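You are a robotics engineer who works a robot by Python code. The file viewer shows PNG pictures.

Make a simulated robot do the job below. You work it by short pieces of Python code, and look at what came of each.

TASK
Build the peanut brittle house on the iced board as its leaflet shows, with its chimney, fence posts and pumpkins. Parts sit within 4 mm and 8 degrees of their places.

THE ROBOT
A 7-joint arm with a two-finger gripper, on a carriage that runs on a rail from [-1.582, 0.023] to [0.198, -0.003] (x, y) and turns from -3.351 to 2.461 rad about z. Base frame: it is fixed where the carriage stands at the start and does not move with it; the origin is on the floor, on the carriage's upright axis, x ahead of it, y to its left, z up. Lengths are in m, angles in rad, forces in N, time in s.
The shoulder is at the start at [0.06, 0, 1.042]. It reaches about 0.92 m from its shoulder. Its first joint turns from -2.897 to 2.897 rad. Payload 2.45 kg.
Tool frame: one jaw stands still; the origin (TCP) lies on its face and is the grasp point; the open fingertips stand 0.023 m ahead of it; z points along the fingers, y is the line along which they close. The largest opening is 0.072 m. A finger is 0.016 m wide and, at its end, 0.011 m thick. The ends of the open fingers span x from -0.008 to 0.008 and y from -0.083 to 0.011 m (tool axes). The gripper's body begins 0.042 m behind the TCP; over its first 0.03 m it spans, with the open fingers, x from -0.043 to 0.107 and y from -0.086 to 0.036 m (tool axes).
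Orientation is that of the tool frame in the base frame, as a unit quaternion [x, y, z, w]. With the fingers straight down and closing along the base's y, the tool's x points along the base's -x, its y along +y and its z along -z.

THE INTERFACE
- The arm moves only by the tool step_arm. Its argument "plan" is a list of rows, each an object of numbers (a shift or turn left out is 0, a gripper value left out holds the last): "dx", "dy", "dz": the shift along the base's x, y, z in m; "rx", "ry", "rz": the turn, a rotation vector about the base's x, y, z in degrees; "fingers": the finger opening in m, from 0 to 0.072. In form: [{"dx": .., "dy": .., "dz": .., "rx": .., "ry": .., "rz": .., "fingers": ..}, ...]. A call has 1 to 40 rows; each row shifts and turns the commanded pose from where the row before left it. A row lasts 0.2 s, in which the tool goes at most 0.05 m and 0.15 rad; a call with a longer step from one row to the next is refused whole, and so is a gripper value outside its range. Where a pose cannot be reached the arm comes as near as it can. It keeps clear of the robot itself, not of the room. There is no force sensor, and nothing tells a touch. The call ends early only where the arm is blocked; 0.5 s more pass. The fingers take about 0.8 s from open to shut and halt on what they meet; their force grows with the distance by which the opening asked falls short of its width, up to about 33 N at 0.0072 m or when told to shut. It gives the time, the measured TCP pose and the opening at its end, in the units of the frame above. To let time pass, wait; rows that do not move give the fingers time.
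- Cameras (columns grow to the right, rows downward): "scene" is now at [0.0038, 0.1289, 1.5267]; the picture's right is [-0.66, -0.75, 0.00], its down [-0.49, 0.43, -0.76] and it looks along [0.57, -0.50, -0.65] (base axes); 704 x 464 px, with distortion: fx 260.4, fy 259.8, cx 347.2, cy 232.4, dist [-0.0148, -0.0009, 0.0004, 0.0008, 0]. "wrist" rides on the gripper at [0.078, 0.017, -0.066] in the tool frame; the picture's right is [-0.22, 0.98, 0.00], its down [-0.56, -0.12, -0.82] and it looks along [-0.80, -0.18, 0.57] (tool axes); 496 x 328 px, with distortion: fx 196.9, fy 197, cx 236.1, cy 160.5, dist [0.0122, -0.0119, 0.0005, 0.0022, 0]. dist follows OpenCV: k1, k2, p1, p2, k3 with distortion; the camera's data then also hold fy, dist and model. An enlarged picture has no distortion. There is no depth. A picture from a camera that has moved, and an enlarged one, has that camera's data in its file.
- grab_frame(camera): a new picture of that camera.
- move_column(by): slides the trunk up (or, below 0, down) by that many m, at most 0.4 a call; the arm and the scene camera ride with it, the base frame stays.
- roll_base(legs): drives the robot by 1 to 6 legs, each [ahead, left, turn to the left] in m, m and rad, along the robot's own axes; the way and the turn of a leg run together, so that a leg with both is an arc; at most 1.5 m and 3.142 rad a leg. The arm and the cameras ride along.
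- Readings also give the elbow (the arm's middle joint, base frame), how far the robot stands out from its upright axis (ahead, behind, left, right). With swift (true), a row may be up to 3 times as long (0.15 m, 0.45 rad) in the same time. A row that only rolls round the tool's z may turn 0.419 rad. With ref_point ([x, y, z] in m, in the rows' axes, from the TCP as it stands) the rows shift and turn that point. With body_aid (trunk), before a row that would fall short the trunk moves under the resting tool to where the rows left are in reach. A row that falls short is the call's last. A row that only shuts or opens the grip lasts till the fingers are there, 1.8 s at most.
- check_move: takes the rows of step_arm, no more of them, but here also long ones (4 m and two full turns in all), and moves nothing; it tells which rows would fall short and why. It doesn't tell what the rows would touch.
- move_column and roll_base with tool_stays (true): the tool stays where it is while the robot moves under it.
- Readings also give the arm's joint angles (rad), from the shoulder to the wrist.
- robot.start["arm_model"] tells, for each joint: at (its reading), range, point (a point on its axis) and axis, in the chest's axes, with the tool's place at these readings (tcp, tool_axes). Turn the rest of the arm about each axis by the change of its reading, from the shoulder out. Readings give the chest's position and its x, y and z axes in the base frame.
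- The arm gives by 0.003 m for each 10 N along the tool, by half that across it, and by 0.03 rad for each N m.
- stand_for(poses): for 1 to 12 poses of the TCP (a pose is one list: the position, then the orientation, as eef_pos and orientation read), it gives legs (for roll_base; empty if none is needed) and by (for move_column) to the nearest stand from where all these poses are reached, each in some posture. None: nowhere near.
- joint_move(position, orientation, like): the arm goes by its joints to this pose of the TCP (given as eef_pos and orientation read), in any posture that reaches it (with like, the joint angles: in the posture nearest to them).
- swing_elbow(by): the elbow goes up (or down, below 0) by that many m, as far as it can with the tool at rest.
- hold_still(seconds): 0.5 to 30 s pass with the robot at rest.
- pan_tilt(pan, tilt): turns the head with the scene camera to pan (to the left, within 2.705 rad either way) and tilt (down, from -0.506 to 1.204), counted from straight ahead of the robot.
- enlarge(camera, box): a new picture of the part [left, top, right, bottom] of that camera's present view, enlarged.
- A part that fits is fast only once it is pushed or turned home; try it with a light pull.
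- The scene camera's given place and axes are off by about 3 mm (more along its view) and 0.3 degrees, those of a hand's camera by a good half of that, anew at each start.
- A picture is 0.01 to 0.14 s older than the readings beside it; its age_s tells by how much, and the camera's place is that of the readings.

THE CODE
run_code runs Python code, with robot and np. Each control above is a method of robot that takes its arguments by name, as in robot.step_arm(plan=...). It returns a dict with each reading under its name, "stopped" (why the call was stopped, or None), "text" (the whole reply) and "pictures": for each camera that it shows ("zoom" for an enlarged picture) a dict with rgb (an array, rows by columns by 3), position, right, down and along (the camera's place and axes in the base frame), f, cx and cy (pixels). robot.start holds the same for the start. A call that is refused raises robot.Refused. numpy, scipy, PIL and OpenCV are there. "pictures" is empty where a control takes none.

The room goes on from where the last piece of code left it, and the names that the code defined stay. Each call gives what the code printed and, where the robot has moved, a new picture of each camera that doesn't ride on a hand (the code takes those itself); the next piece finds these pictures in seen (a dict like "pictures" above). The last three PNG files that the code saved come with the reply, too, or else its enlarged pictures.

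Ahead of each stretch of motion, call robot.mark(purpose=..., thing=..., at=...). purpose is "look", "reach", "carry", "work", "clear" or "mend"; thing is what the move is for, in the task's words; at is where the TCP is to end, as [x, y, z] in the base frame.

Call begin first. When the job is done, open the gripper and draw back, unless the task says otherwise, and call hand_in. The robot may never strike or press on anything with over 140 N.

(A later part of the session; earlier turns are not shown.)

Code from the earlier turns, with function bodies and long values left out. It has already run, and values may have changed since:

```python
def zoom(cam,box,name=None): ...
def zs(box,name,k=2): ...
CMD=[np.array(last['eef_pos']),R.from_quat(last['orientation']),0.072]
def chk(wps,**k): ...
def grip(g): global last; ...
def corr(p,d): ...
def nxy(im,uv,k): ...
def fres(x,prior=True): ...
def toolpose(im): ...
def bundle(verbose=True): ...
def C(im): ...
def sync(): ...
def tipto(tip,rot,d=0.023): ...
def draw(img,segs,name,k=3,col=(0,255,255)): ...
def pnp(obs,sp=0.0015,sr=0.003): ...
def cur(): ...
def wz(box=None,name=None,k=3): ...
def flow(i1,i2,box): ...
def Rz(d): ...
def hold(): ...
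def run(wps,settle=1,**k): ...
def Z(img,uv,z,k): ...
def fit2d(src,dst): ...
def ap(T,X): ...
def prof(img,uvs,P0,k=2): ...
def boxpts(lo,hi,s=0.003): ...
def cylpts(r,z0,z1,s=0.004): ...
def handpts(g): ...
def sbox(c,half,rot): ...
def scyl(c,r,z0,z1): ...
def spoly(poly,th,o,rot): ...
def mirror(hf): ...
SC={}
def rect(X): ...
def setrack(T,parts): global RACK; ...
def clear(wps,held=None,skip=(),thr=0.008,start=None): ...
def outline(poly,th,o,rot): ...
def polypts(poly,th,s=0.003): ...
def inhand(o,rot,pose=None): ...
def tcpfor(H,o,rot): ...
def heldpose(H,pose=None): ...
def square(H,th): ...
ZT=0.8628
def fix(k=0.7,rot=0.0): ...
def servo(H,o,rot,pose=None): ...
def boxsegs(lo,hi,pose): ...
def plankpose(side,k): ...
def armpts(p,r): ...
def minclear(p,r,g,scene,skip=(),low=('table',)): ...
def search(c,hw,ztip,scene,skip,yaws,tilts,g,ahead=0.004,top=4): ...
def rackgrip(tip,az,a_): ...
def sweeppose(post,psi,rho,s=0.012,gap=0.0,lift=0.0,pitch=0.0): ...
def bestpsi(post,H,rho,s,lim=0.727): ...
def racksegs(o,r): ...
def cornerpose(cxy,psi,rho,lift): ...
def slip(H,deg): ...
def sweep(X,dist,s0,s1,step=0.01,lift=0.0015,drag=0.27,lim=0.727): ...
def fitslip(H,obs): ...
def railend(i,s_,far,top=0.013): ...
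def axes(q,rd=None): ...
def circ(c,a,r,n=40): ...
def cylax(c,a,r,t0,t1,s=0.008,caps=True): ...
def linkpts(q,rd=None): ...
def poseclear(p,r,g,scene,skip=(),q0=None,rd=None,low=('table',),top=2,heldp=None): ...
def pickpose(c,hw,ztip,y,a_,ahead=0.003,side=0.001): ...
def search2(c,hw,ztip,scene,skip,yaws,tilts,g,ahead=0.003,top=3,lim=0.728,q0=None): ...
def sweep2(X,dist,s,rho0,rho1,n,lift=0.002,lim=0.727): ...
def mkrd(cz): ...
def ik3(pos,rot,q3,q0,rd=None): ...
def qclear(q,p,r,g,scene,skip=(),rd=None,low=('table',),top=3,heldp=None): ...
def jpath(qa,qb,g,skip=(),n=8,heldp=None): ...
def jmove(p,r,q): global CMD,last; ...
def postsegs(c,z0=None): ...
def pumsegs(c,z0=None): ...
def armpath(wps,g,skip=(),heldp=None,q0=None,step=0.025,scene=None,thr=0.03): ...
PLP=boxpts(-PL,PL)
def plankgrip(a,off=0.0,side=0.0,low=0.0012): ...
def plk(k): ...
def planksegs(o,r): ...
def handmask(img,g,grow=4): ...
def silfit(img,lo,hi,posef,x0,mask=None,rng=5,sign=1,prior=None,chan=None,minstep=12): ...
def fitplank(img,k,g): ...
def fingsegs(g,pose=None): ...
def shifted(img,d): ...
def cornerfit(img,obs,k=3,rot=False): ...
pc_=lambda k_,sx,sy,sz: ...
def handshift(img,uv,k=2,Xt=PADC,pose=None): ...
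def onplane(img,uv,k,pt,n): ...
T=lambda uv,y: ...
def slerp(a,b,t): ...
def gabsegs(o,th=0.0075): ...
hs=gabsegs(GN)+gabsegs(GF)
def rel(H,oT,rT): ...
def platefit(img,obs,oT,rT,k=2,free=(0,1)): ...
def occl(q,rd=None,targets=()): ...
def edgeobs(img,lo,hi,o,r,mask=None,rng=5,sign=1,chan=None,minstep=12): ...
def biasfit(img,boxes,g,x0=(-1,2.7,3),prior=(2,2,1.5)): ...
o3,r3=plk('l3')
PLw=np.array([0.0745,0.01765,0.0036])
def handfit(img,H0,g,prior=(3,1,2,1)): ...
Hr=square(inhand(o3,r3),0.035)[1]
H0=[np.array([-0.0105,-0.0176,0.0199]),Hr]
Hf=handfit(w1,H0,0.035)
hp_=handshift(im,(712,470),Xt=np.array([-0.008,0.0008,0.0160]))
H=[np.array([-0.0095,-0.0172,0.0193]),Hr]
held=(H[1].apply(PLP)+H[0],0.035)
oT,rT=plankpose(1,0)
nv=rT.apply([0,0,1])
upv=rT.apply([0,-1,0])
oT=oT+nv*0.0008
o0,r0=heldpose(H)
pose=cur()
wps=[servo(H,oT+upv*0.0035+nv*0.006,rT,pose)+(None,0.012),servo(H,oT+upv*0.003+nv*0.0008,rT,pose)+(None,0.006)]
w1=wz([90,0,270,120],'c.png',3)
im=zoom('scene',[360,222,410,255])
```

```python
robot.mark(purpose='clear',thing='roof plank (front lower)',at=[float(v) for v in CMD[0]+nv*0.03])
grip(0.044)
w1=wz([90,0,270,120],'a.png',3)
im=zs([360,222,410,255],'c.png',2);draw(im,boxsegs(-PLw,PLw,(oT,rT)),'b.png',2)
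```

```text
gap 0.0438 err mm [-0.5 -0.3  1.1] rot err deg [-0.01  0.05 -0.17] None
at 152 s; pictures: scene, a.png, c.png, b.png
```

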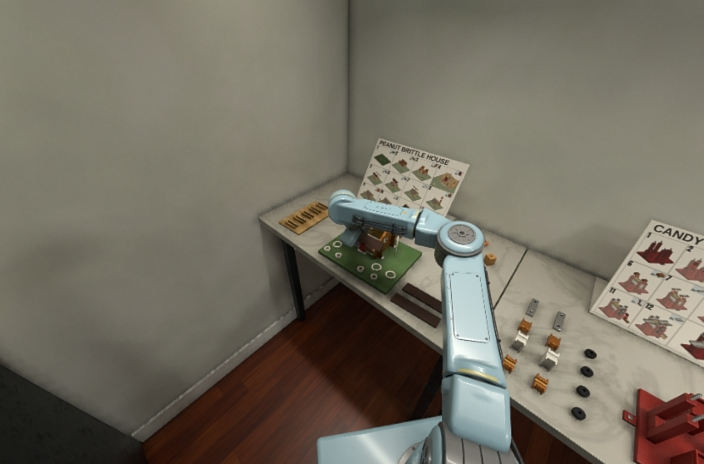

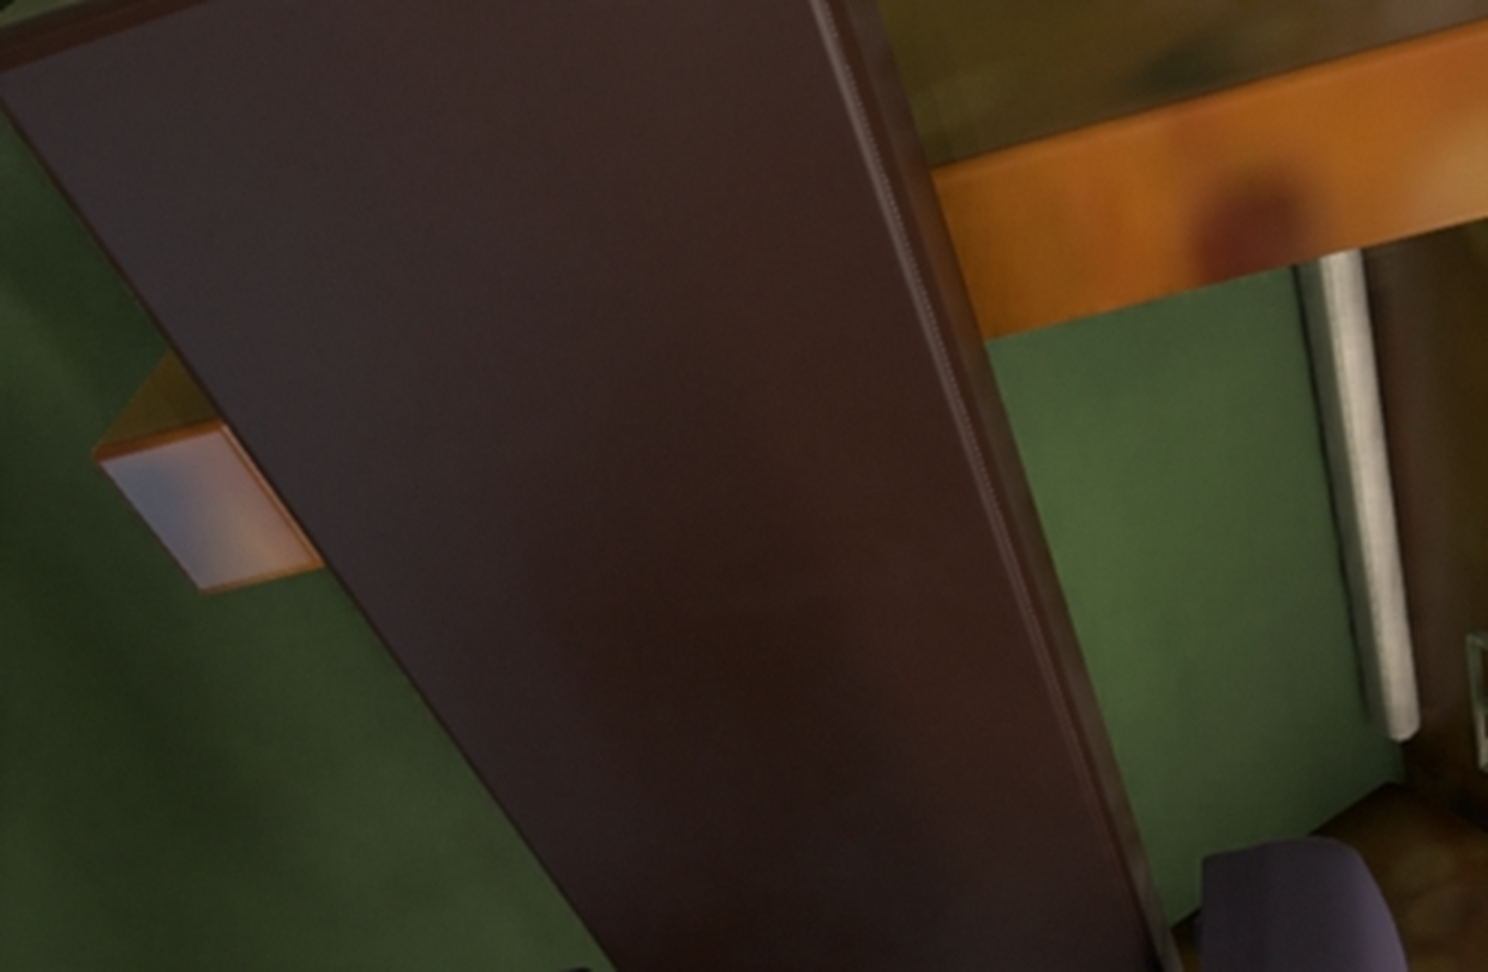

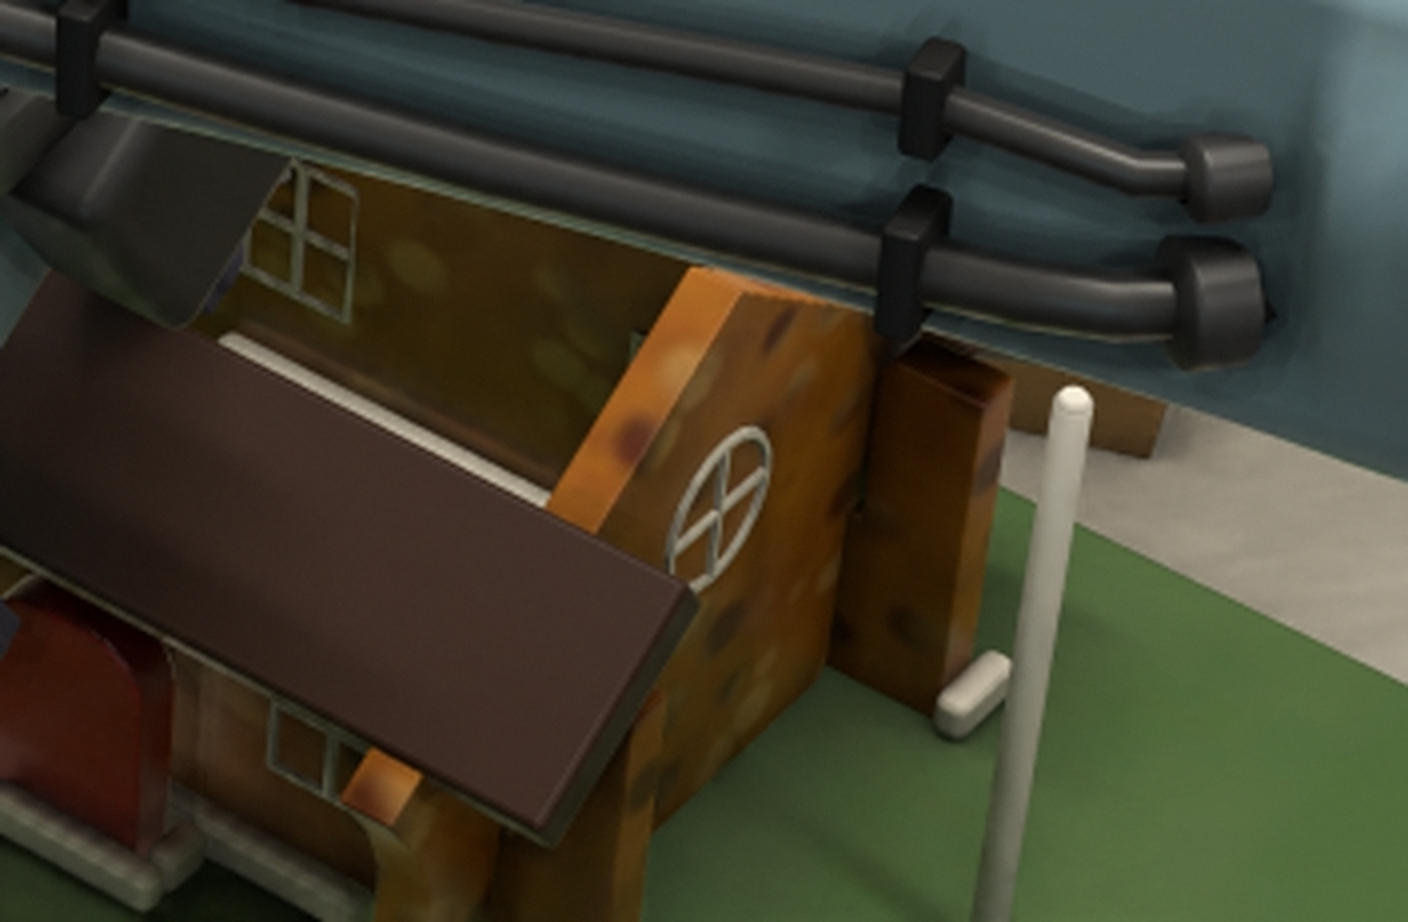

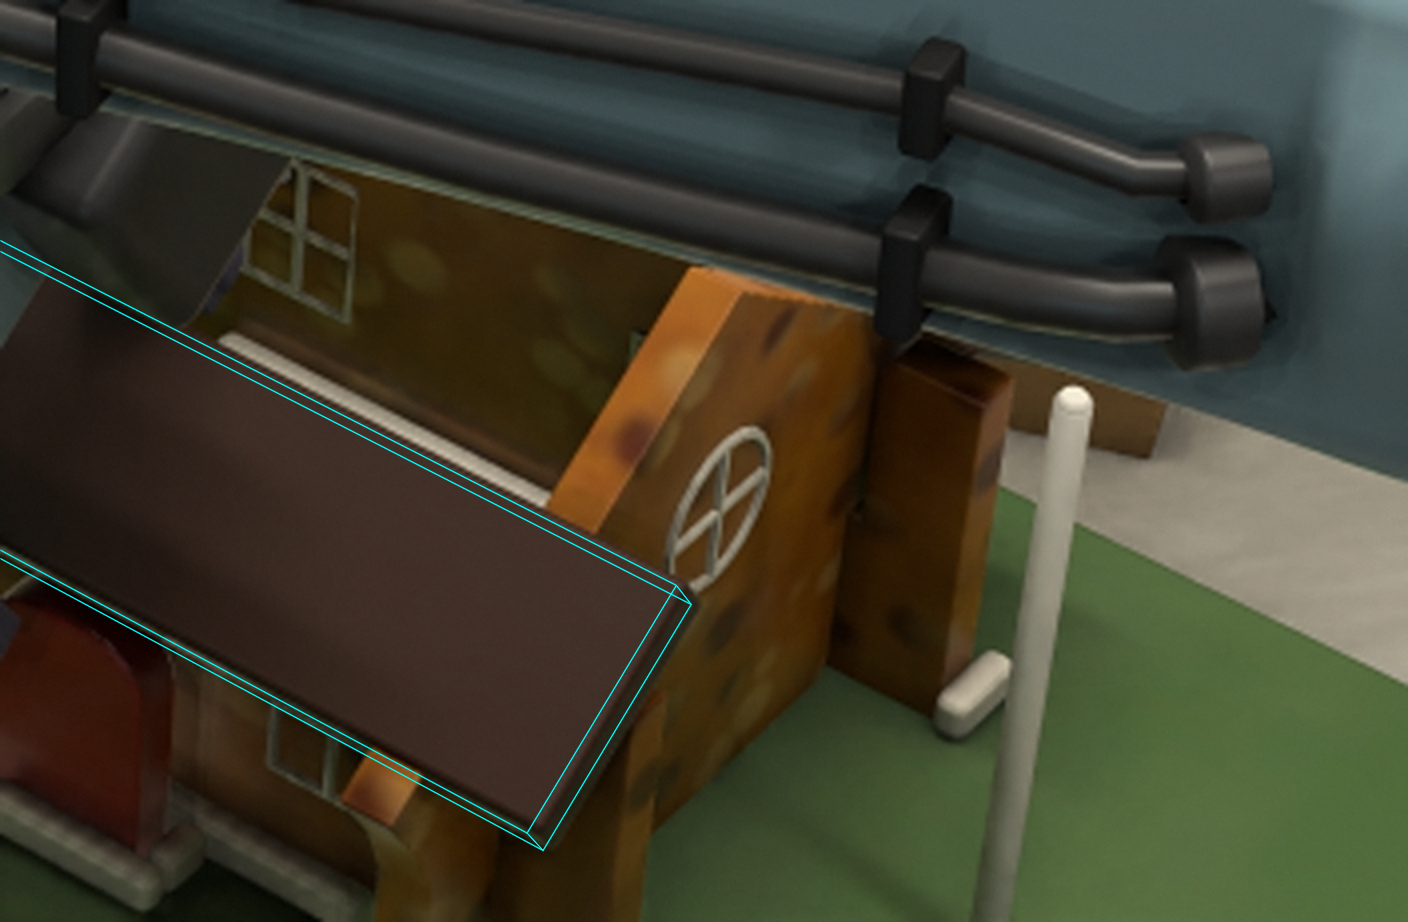

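```python
SC['fl']=sbox(oT,PLw,rT)
BF=np.array([-0.0010,0.0026,0.0041])
o2,r2=plk('l2');G=plankgrip(90,0.003,side=0.0022);pg,rg=tcpfor(G,o2-BF,r2)
wps=[(CMD[0]+nv*0.014,CMD[1],None,0.014),(CMD[0]+nv*0.03+np.array([-0.03,0,0.012]),CMD[1]),(np.array([0.60,-0.44,0.99]),slerp(CMD[1],rg,0.6)),(pg+np.array([0.015,0,0.06]),rg),(pg+np.array([0,0,0.024]),rg,None,0.02)]
clear(wps,thr=0.015);chk(wps);armpath(wps+[(pg,rg)],0.044)
robot.mark(purpose='reach',thing='roof plank (front upper)',at=[float(v) for v in pg])
run(wps)
w1=wz(None,None);bb=biasfit(w1,[plk(k_) for k_ in ('l1','l2')],0.044,x0=(-1,2.6,1.1));draw(shifted(w1,bb),sum([planksegs(*plk(k_)) for k_ in ('l1','l2')],[]),'a.png',3)
im=zs([335,205,415,258],'b.png',2)
```

```text
clearance [(('fix', 'fl'), (0.0023, '1/58')), (('mov', 'fl'), (0.0064, '1/58')), (('mov', 'door'), (0.0125, '1/58')), (('mov', 'l2'), (0.014, '58/58')), (('fix', 'l2'), (0.0141, '58/58')), (('mov', 'l1'), (0.0149, '58/58'))]
12 rows; max wrist dist 0.6021 every row is in reach
arm [] end q [ 1.16  1.55  1.61  1.97  2.24 -1.95  0.73] ik err 0.0
t 155.2 pos [ 0.4862 -0.4422  0.9062] err mm [-1.  -0.1 -0.7] rot err deg [-0.02 -0.1   0.04] gap 0.0438 q [1.169, 1.482, 1.634, 1.963, 2.309, -1.943, 0.719] elbow [0.1579, -0.4385, 1.0764] chest z 1.0393
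bias mm, edge px [-3.2   1.68  0.9  -0.04] n 161 rms 0.23
at 155 s; pictures: scene, a.png, b.png
```

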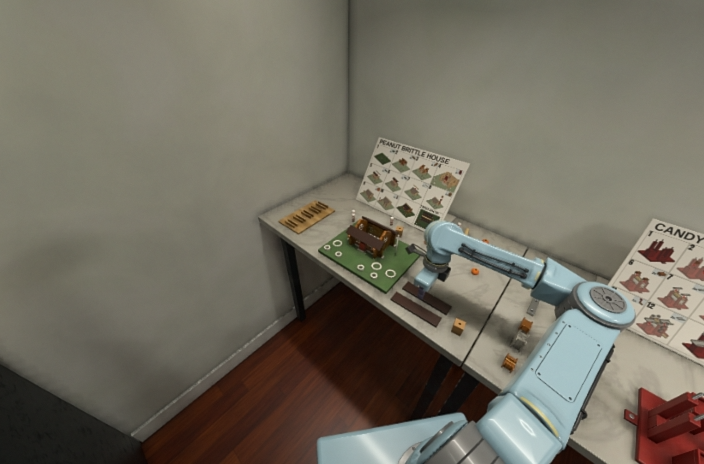

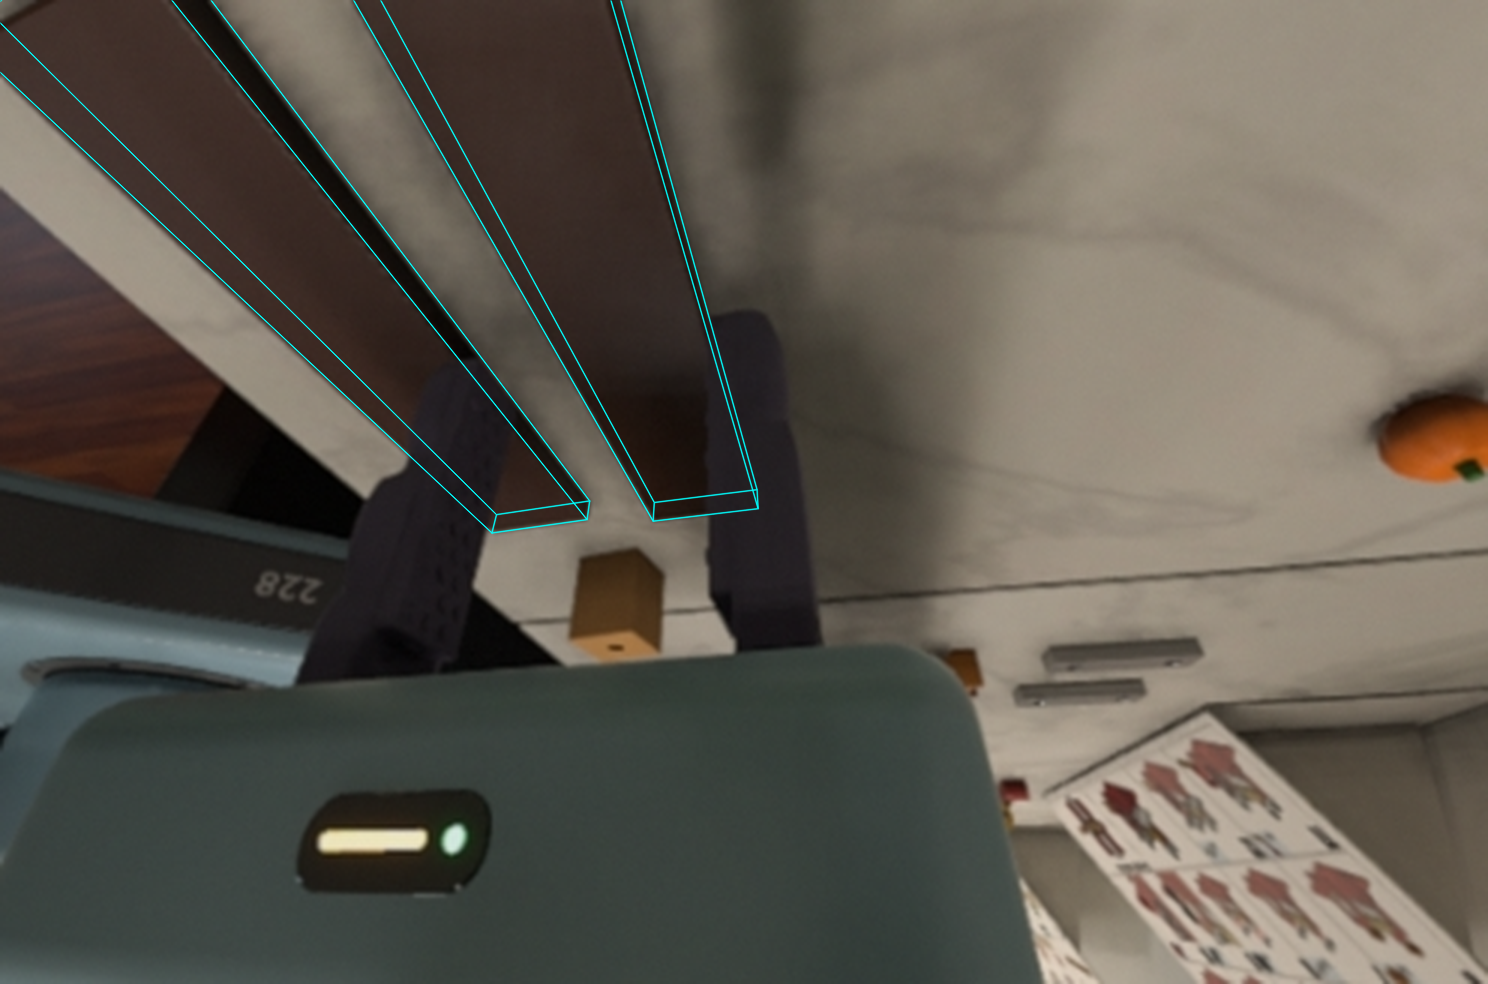

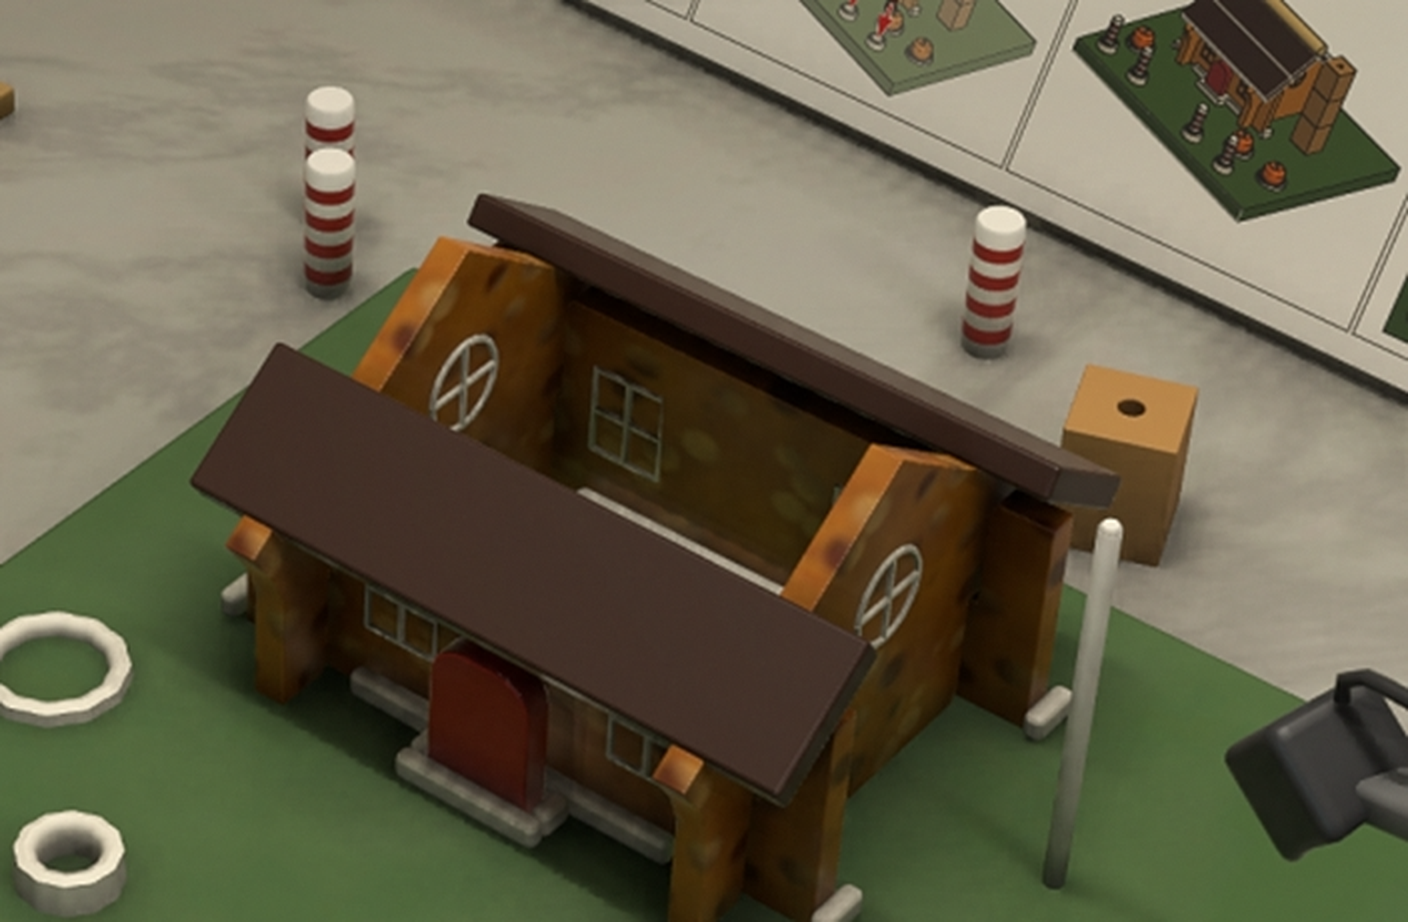

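```python
G=plankgrip(90,0.003,side=0.0018);pt,rt=tcpfor(G,o2-np.array([-0.001,0.0018,0.0041]),r2);pc=pt+np.array([0.0006,0,0])
run([(pc+np.array([0,0,0.01]),rt,None,0.015),(pc,rt,None,0.01)])
tp,tr=cur();print('tip by reading',(tp+tr.apply([0,0,0.023]))[2]-ZT)
wz([140,80,280,173],'c.png',3)
if -0.0042<(tp+tr.apply([0,0,0.023]))[2]-ZT<-0.0012:
    grip(0.030)
w1=wz(None,'a.png',3)
im=zs([395,272,460,315],'b.png',2)
```

```text
t 156.2 pos [ 0.4873 -0.4405  0.8828] err mm [-0.6  0.4 -0.1] rot err deg [-0.02 -0.03 -0.01] gap 0.0438 q [1.166, 1.545, 1.604, 1.977, 2.238, -1.937, 0.731] elbow [0.1593, -0.4415, 1.0576] chest z 1.0455
tip by reading -0.002969748218985213
gap 0.0351 err mm [-0.7  0.6 -0.2] rot err deg [-0.06  0.03 -0.04] None
at 157 s; pictures: scene, c.png, a.png, b.png
```

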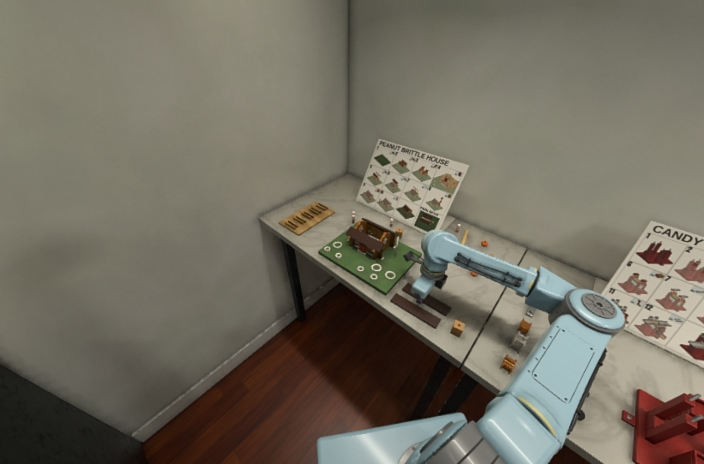

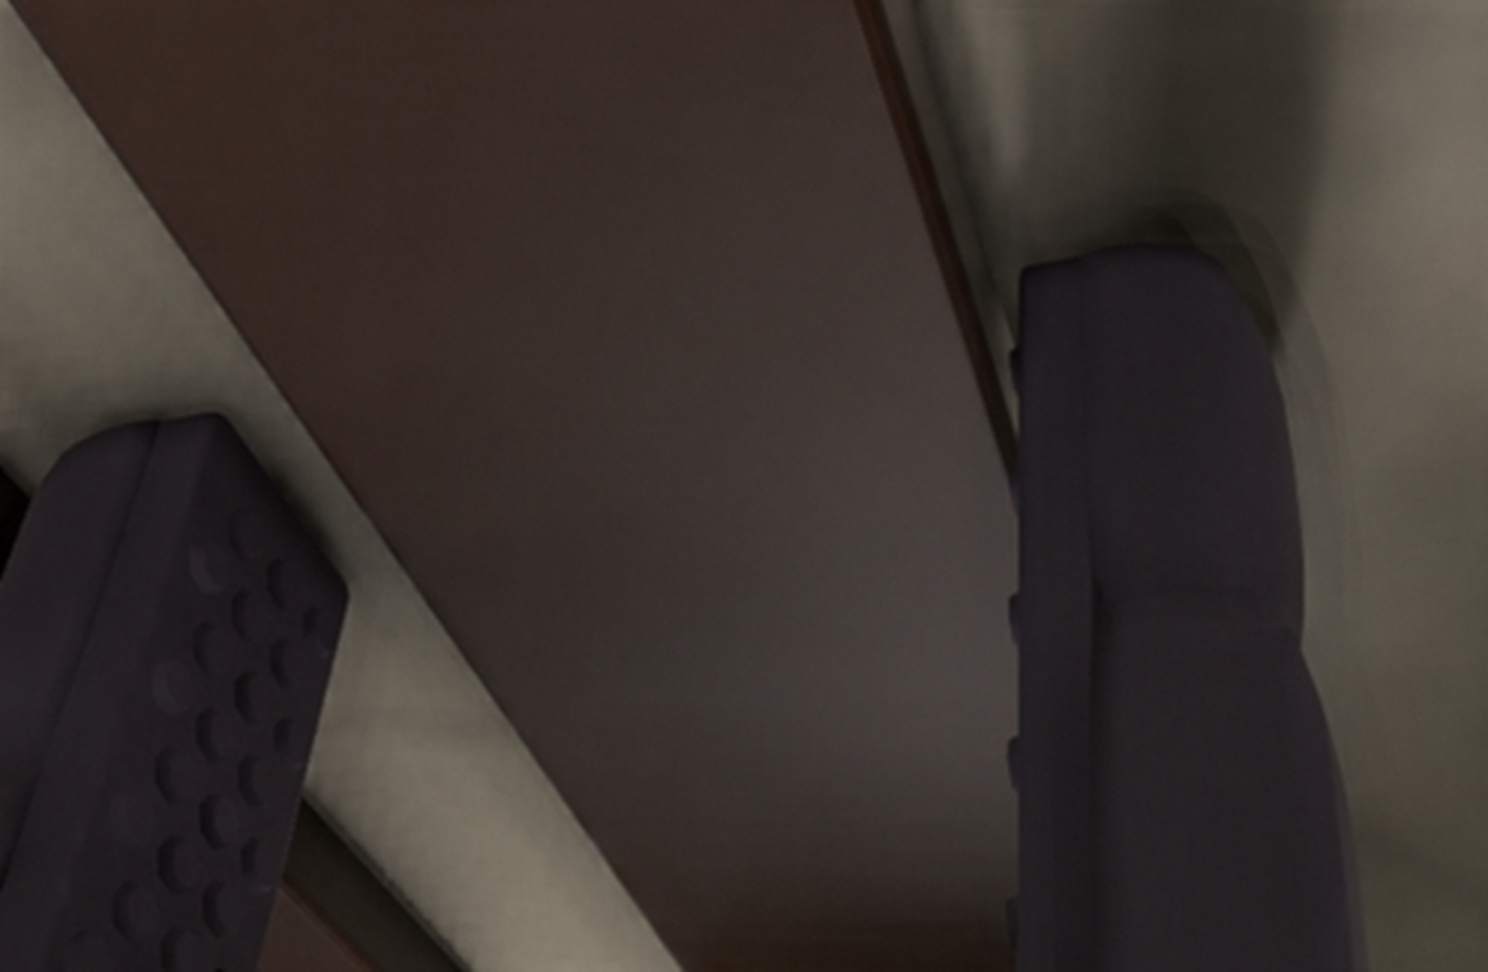

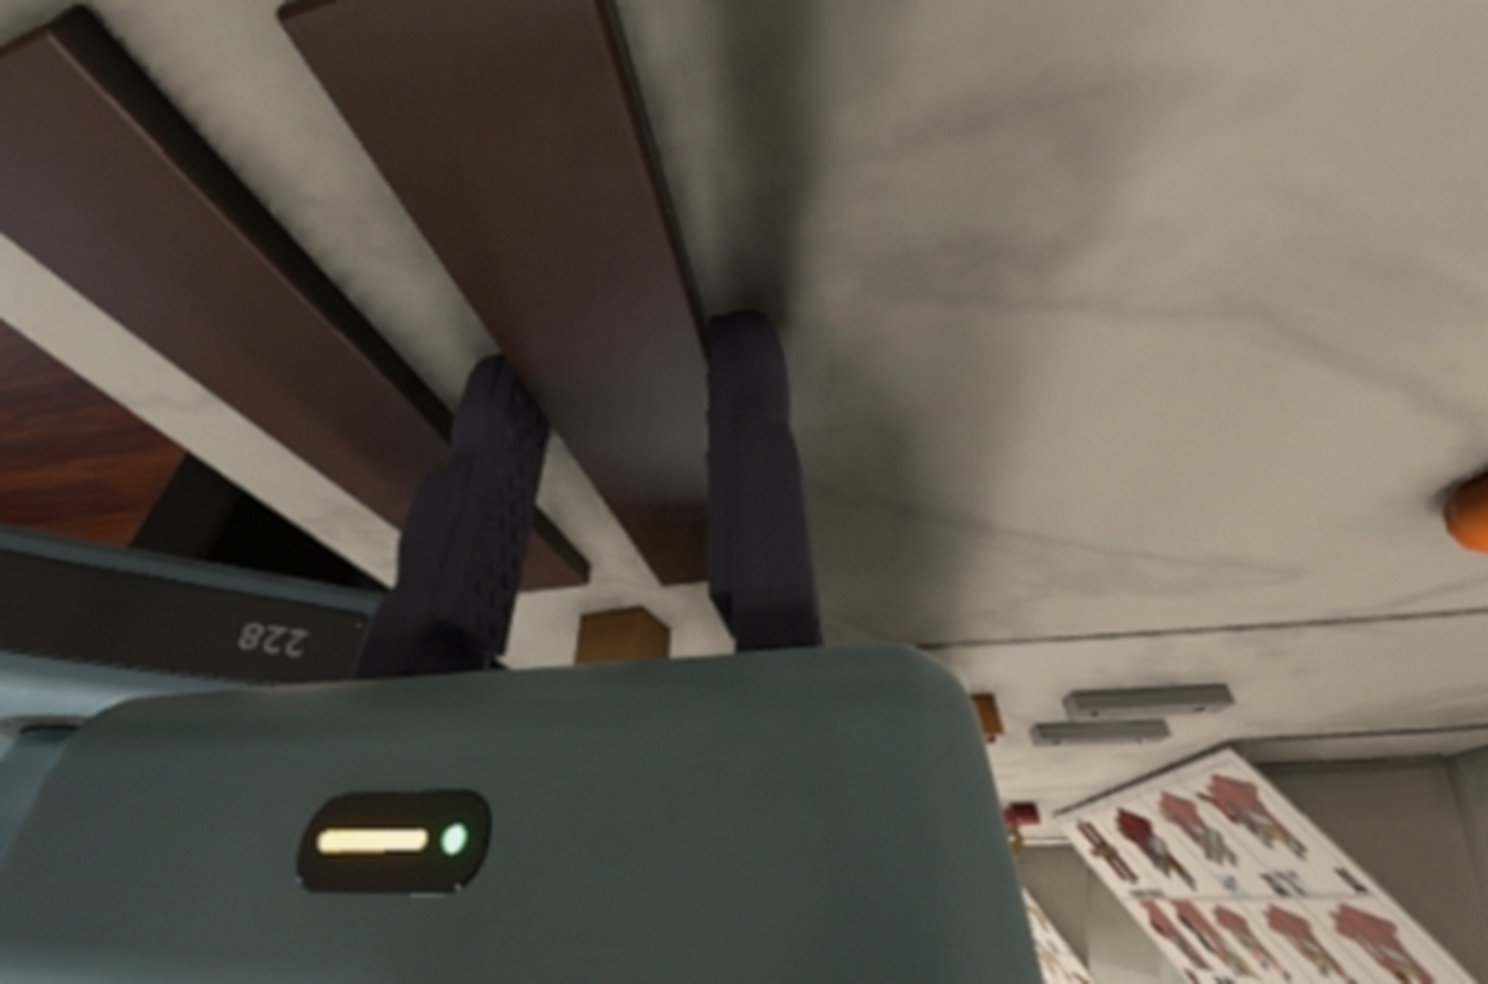

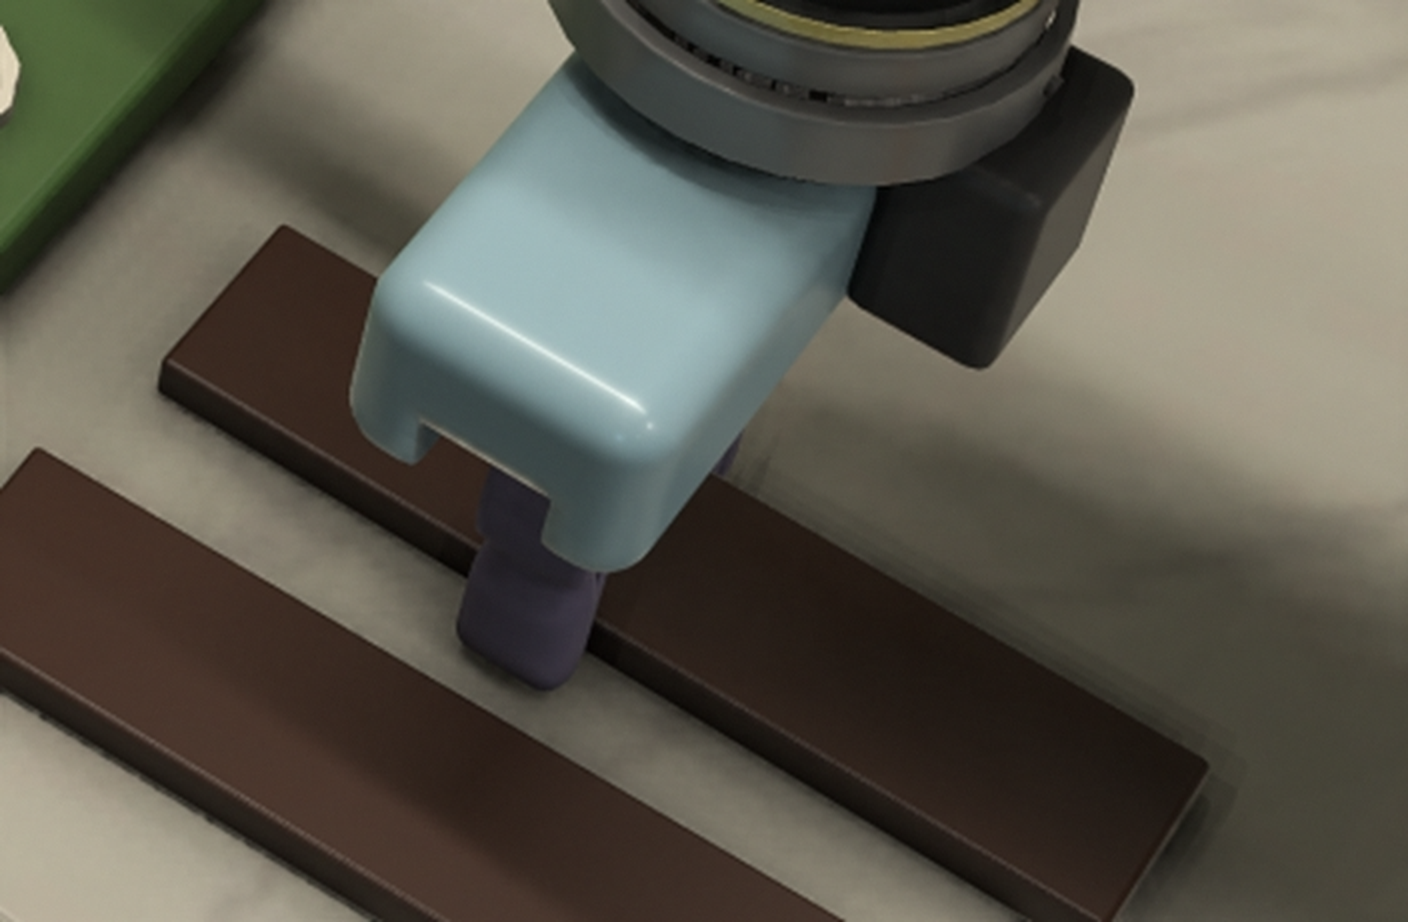

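```python
Hr=square(inhand(o2,r2),0.035)[1];H=[np.array([-0.0099,-0.0174,0.0193]),Hr];held=(H[1].apply(PLP)+H[0],0.035);SC.pop('l2',None)
oT,rT=plankpose(1,1);nv=rT.apply([0,0,1]);upv=rT.apply([0,-1,0]);oT=oT+nv*0.0008+upv*0.0012
o0,r0=heldpose(H)
wps=[(CMD[0]+np.array([0,0,0.02]),CMD[1],None,0.02),tcpfor(H,o0+np.array([0.03,-0.005,0.075]),slerp(r0,rT,0.25)),tcpfor(H,np.array([0.60,-0.45,0.995]),slerp(r0,rT,0.7)),tcpfor(H,oT+upv*0.0175+np.array([-0.022,0.014,0.034]),rT),tcpfor(H,oT+nv*0.012+upv*0.0175,rT)+(None,0.022)]
clear(wps,held,thr=0.02);chk(wps);armpath(wps,0.035)
robot.mark(purpose='carry',thing='roof plank (front upper)',at=[float(v) for v in tcpfor(H,oT+upv*0.0175,rT)[0]])
run(wps);rel(H,oT,rT)
oFL=plankpose(1,0)[0]+nv*0.0008+upv*0.0006
w1=wz(None,None);draw(w1,hs+boxsegs(-PLw,PLw,heldpose(H))+boxsegs(-PLw,PLw,(oFL,rT)),'a.png',3)
im=zoom('scene',[345,210,415,256]);draw(im,boxsegs(-PLw,PLw,heldpose(H))+boxsegs(-PLw,PLw,(oFL,rT))+fingsegs(0.0352),'b.png',2)
```

```text
clearance [(('fix', 'table'), (0.0021, '1/62')), (('mov', 'table'), (0.0021, '1/62')), (('held', 'table'), (0.0021, '1/62')), (('mov', 'fl'), (0.0081, '62/62')), (('held', 'gn'), (0.0128, '62/62')), (('held', 'gf'), (0.0128, '62/62')), (('mov', 'l1'), (0.0148, '2/62')), (('held', 'fl'), (0.019, '62/62'))]
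12 rows; max wrist dist 0.6292 every row is in reach
arm [] end q [ 0.47  1.35  1.54  1.3   1.86 -2.03  0.75] ik err 0.0
t 160.2 pos [ 0.7603 -0.489   1.0001] err mm [ 1.2 -0.1 -3.1] rot err deg [-0.22 -0.13 -0.1 ] gap 0.0351 q [0.471, 1.347, 1.531, 1.302, 1.852, -2.026, 0.754] elbow [0.4259, -0.3892, 1.1343] chest z 1.0451
off (len,up,normal) mm [  1.3 -15.8   9.3] deg [-0.22 -0.04 -0.16]
at 160 s; pictures: scene, a.png, b.png
```

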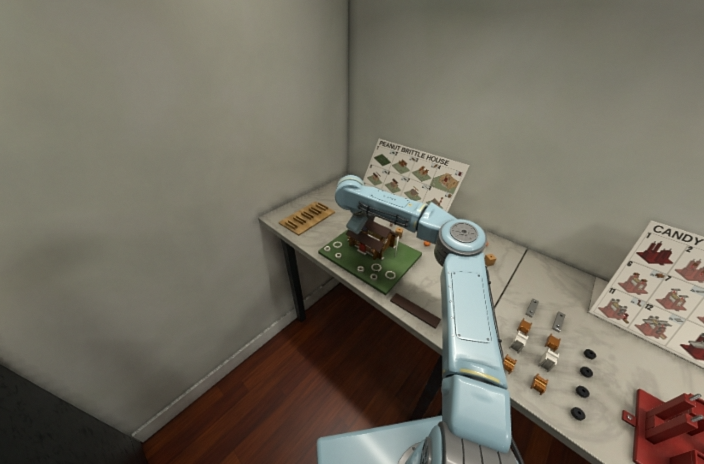

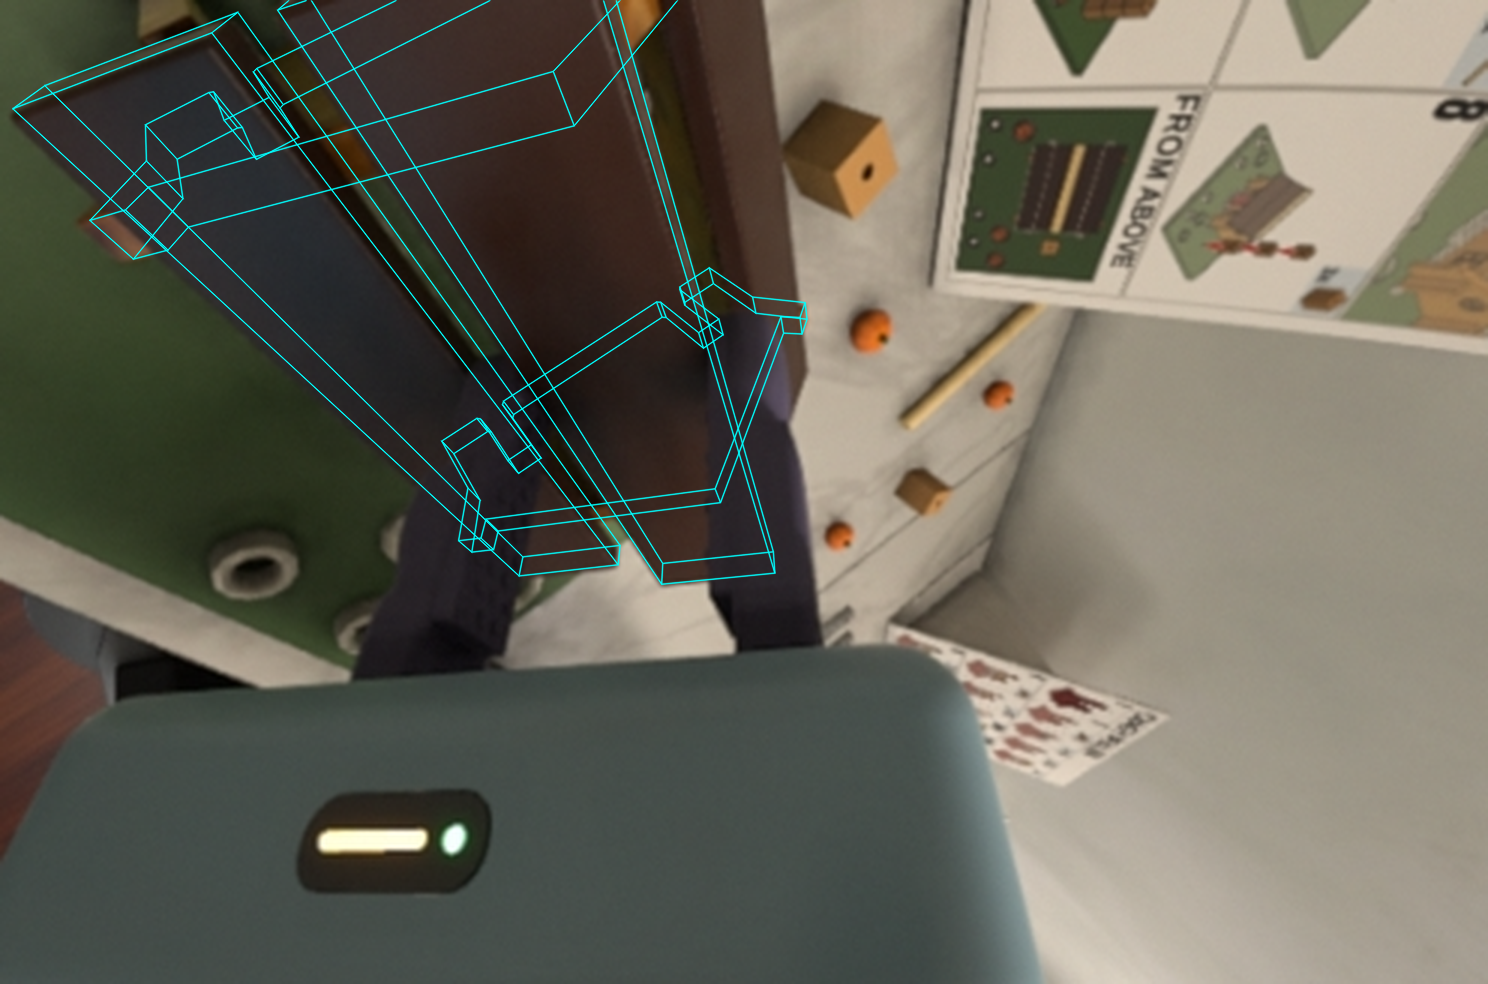

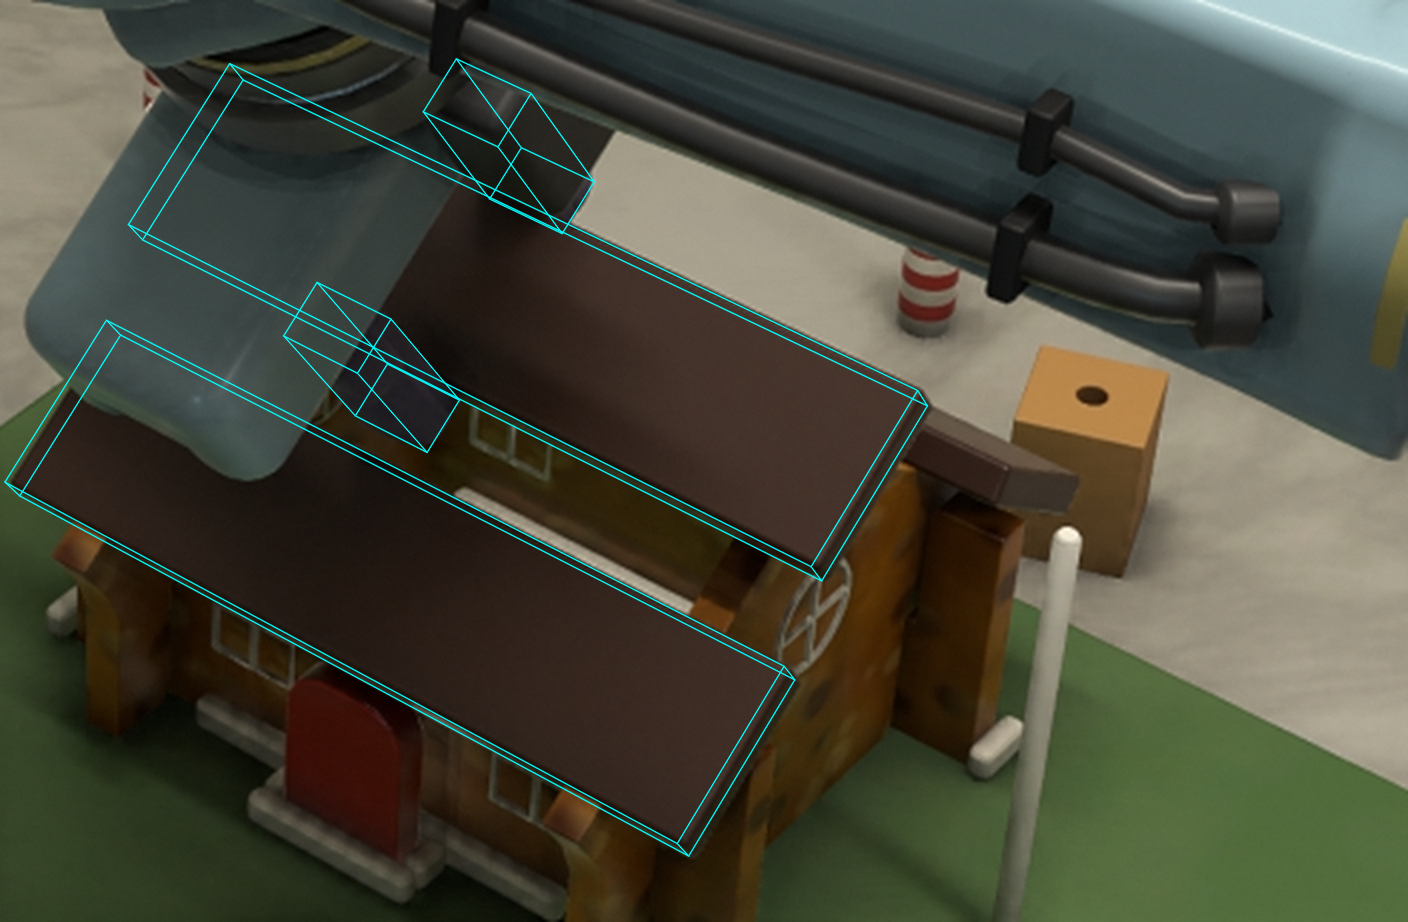

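```python
xv=rT.apply([1,0,0]);tg=oT+upv*0.0168-xv*0.0003
run([servo(H,tg+nv*0.0005,rT)+(None,0.005)]);rel(H,oT,rT)
w1=wz([70,0,250,120],'c.png',3);draw(w1,boxsegs(-PLw,PLw,heldpose(H))+boxsegs(-PLw,PLw,(oFL,rT)),'a.png',3)
im=zs([355,215,405,248],'b.png',2)
```

```text
t 160.9 pos [ 0.7582 -0.4943  0.9952] err mm [ 0.4  0.7 -1.4] rot err deg [ 0.01  0.11 -0.15] gap 0.0351 q [0.476, 1.356, 1.529, 1.292, 1.847, -2.016, 0.733] elbow [0.4297, -0.392, 1.1296] chest z 1.0451
off (len,up,normal) mm [ -1.2 -17.1   2.5] deg [0.24 0.23 0.1 ]
at 161 s; pictures: scene, c.png, a.png, b.png
```

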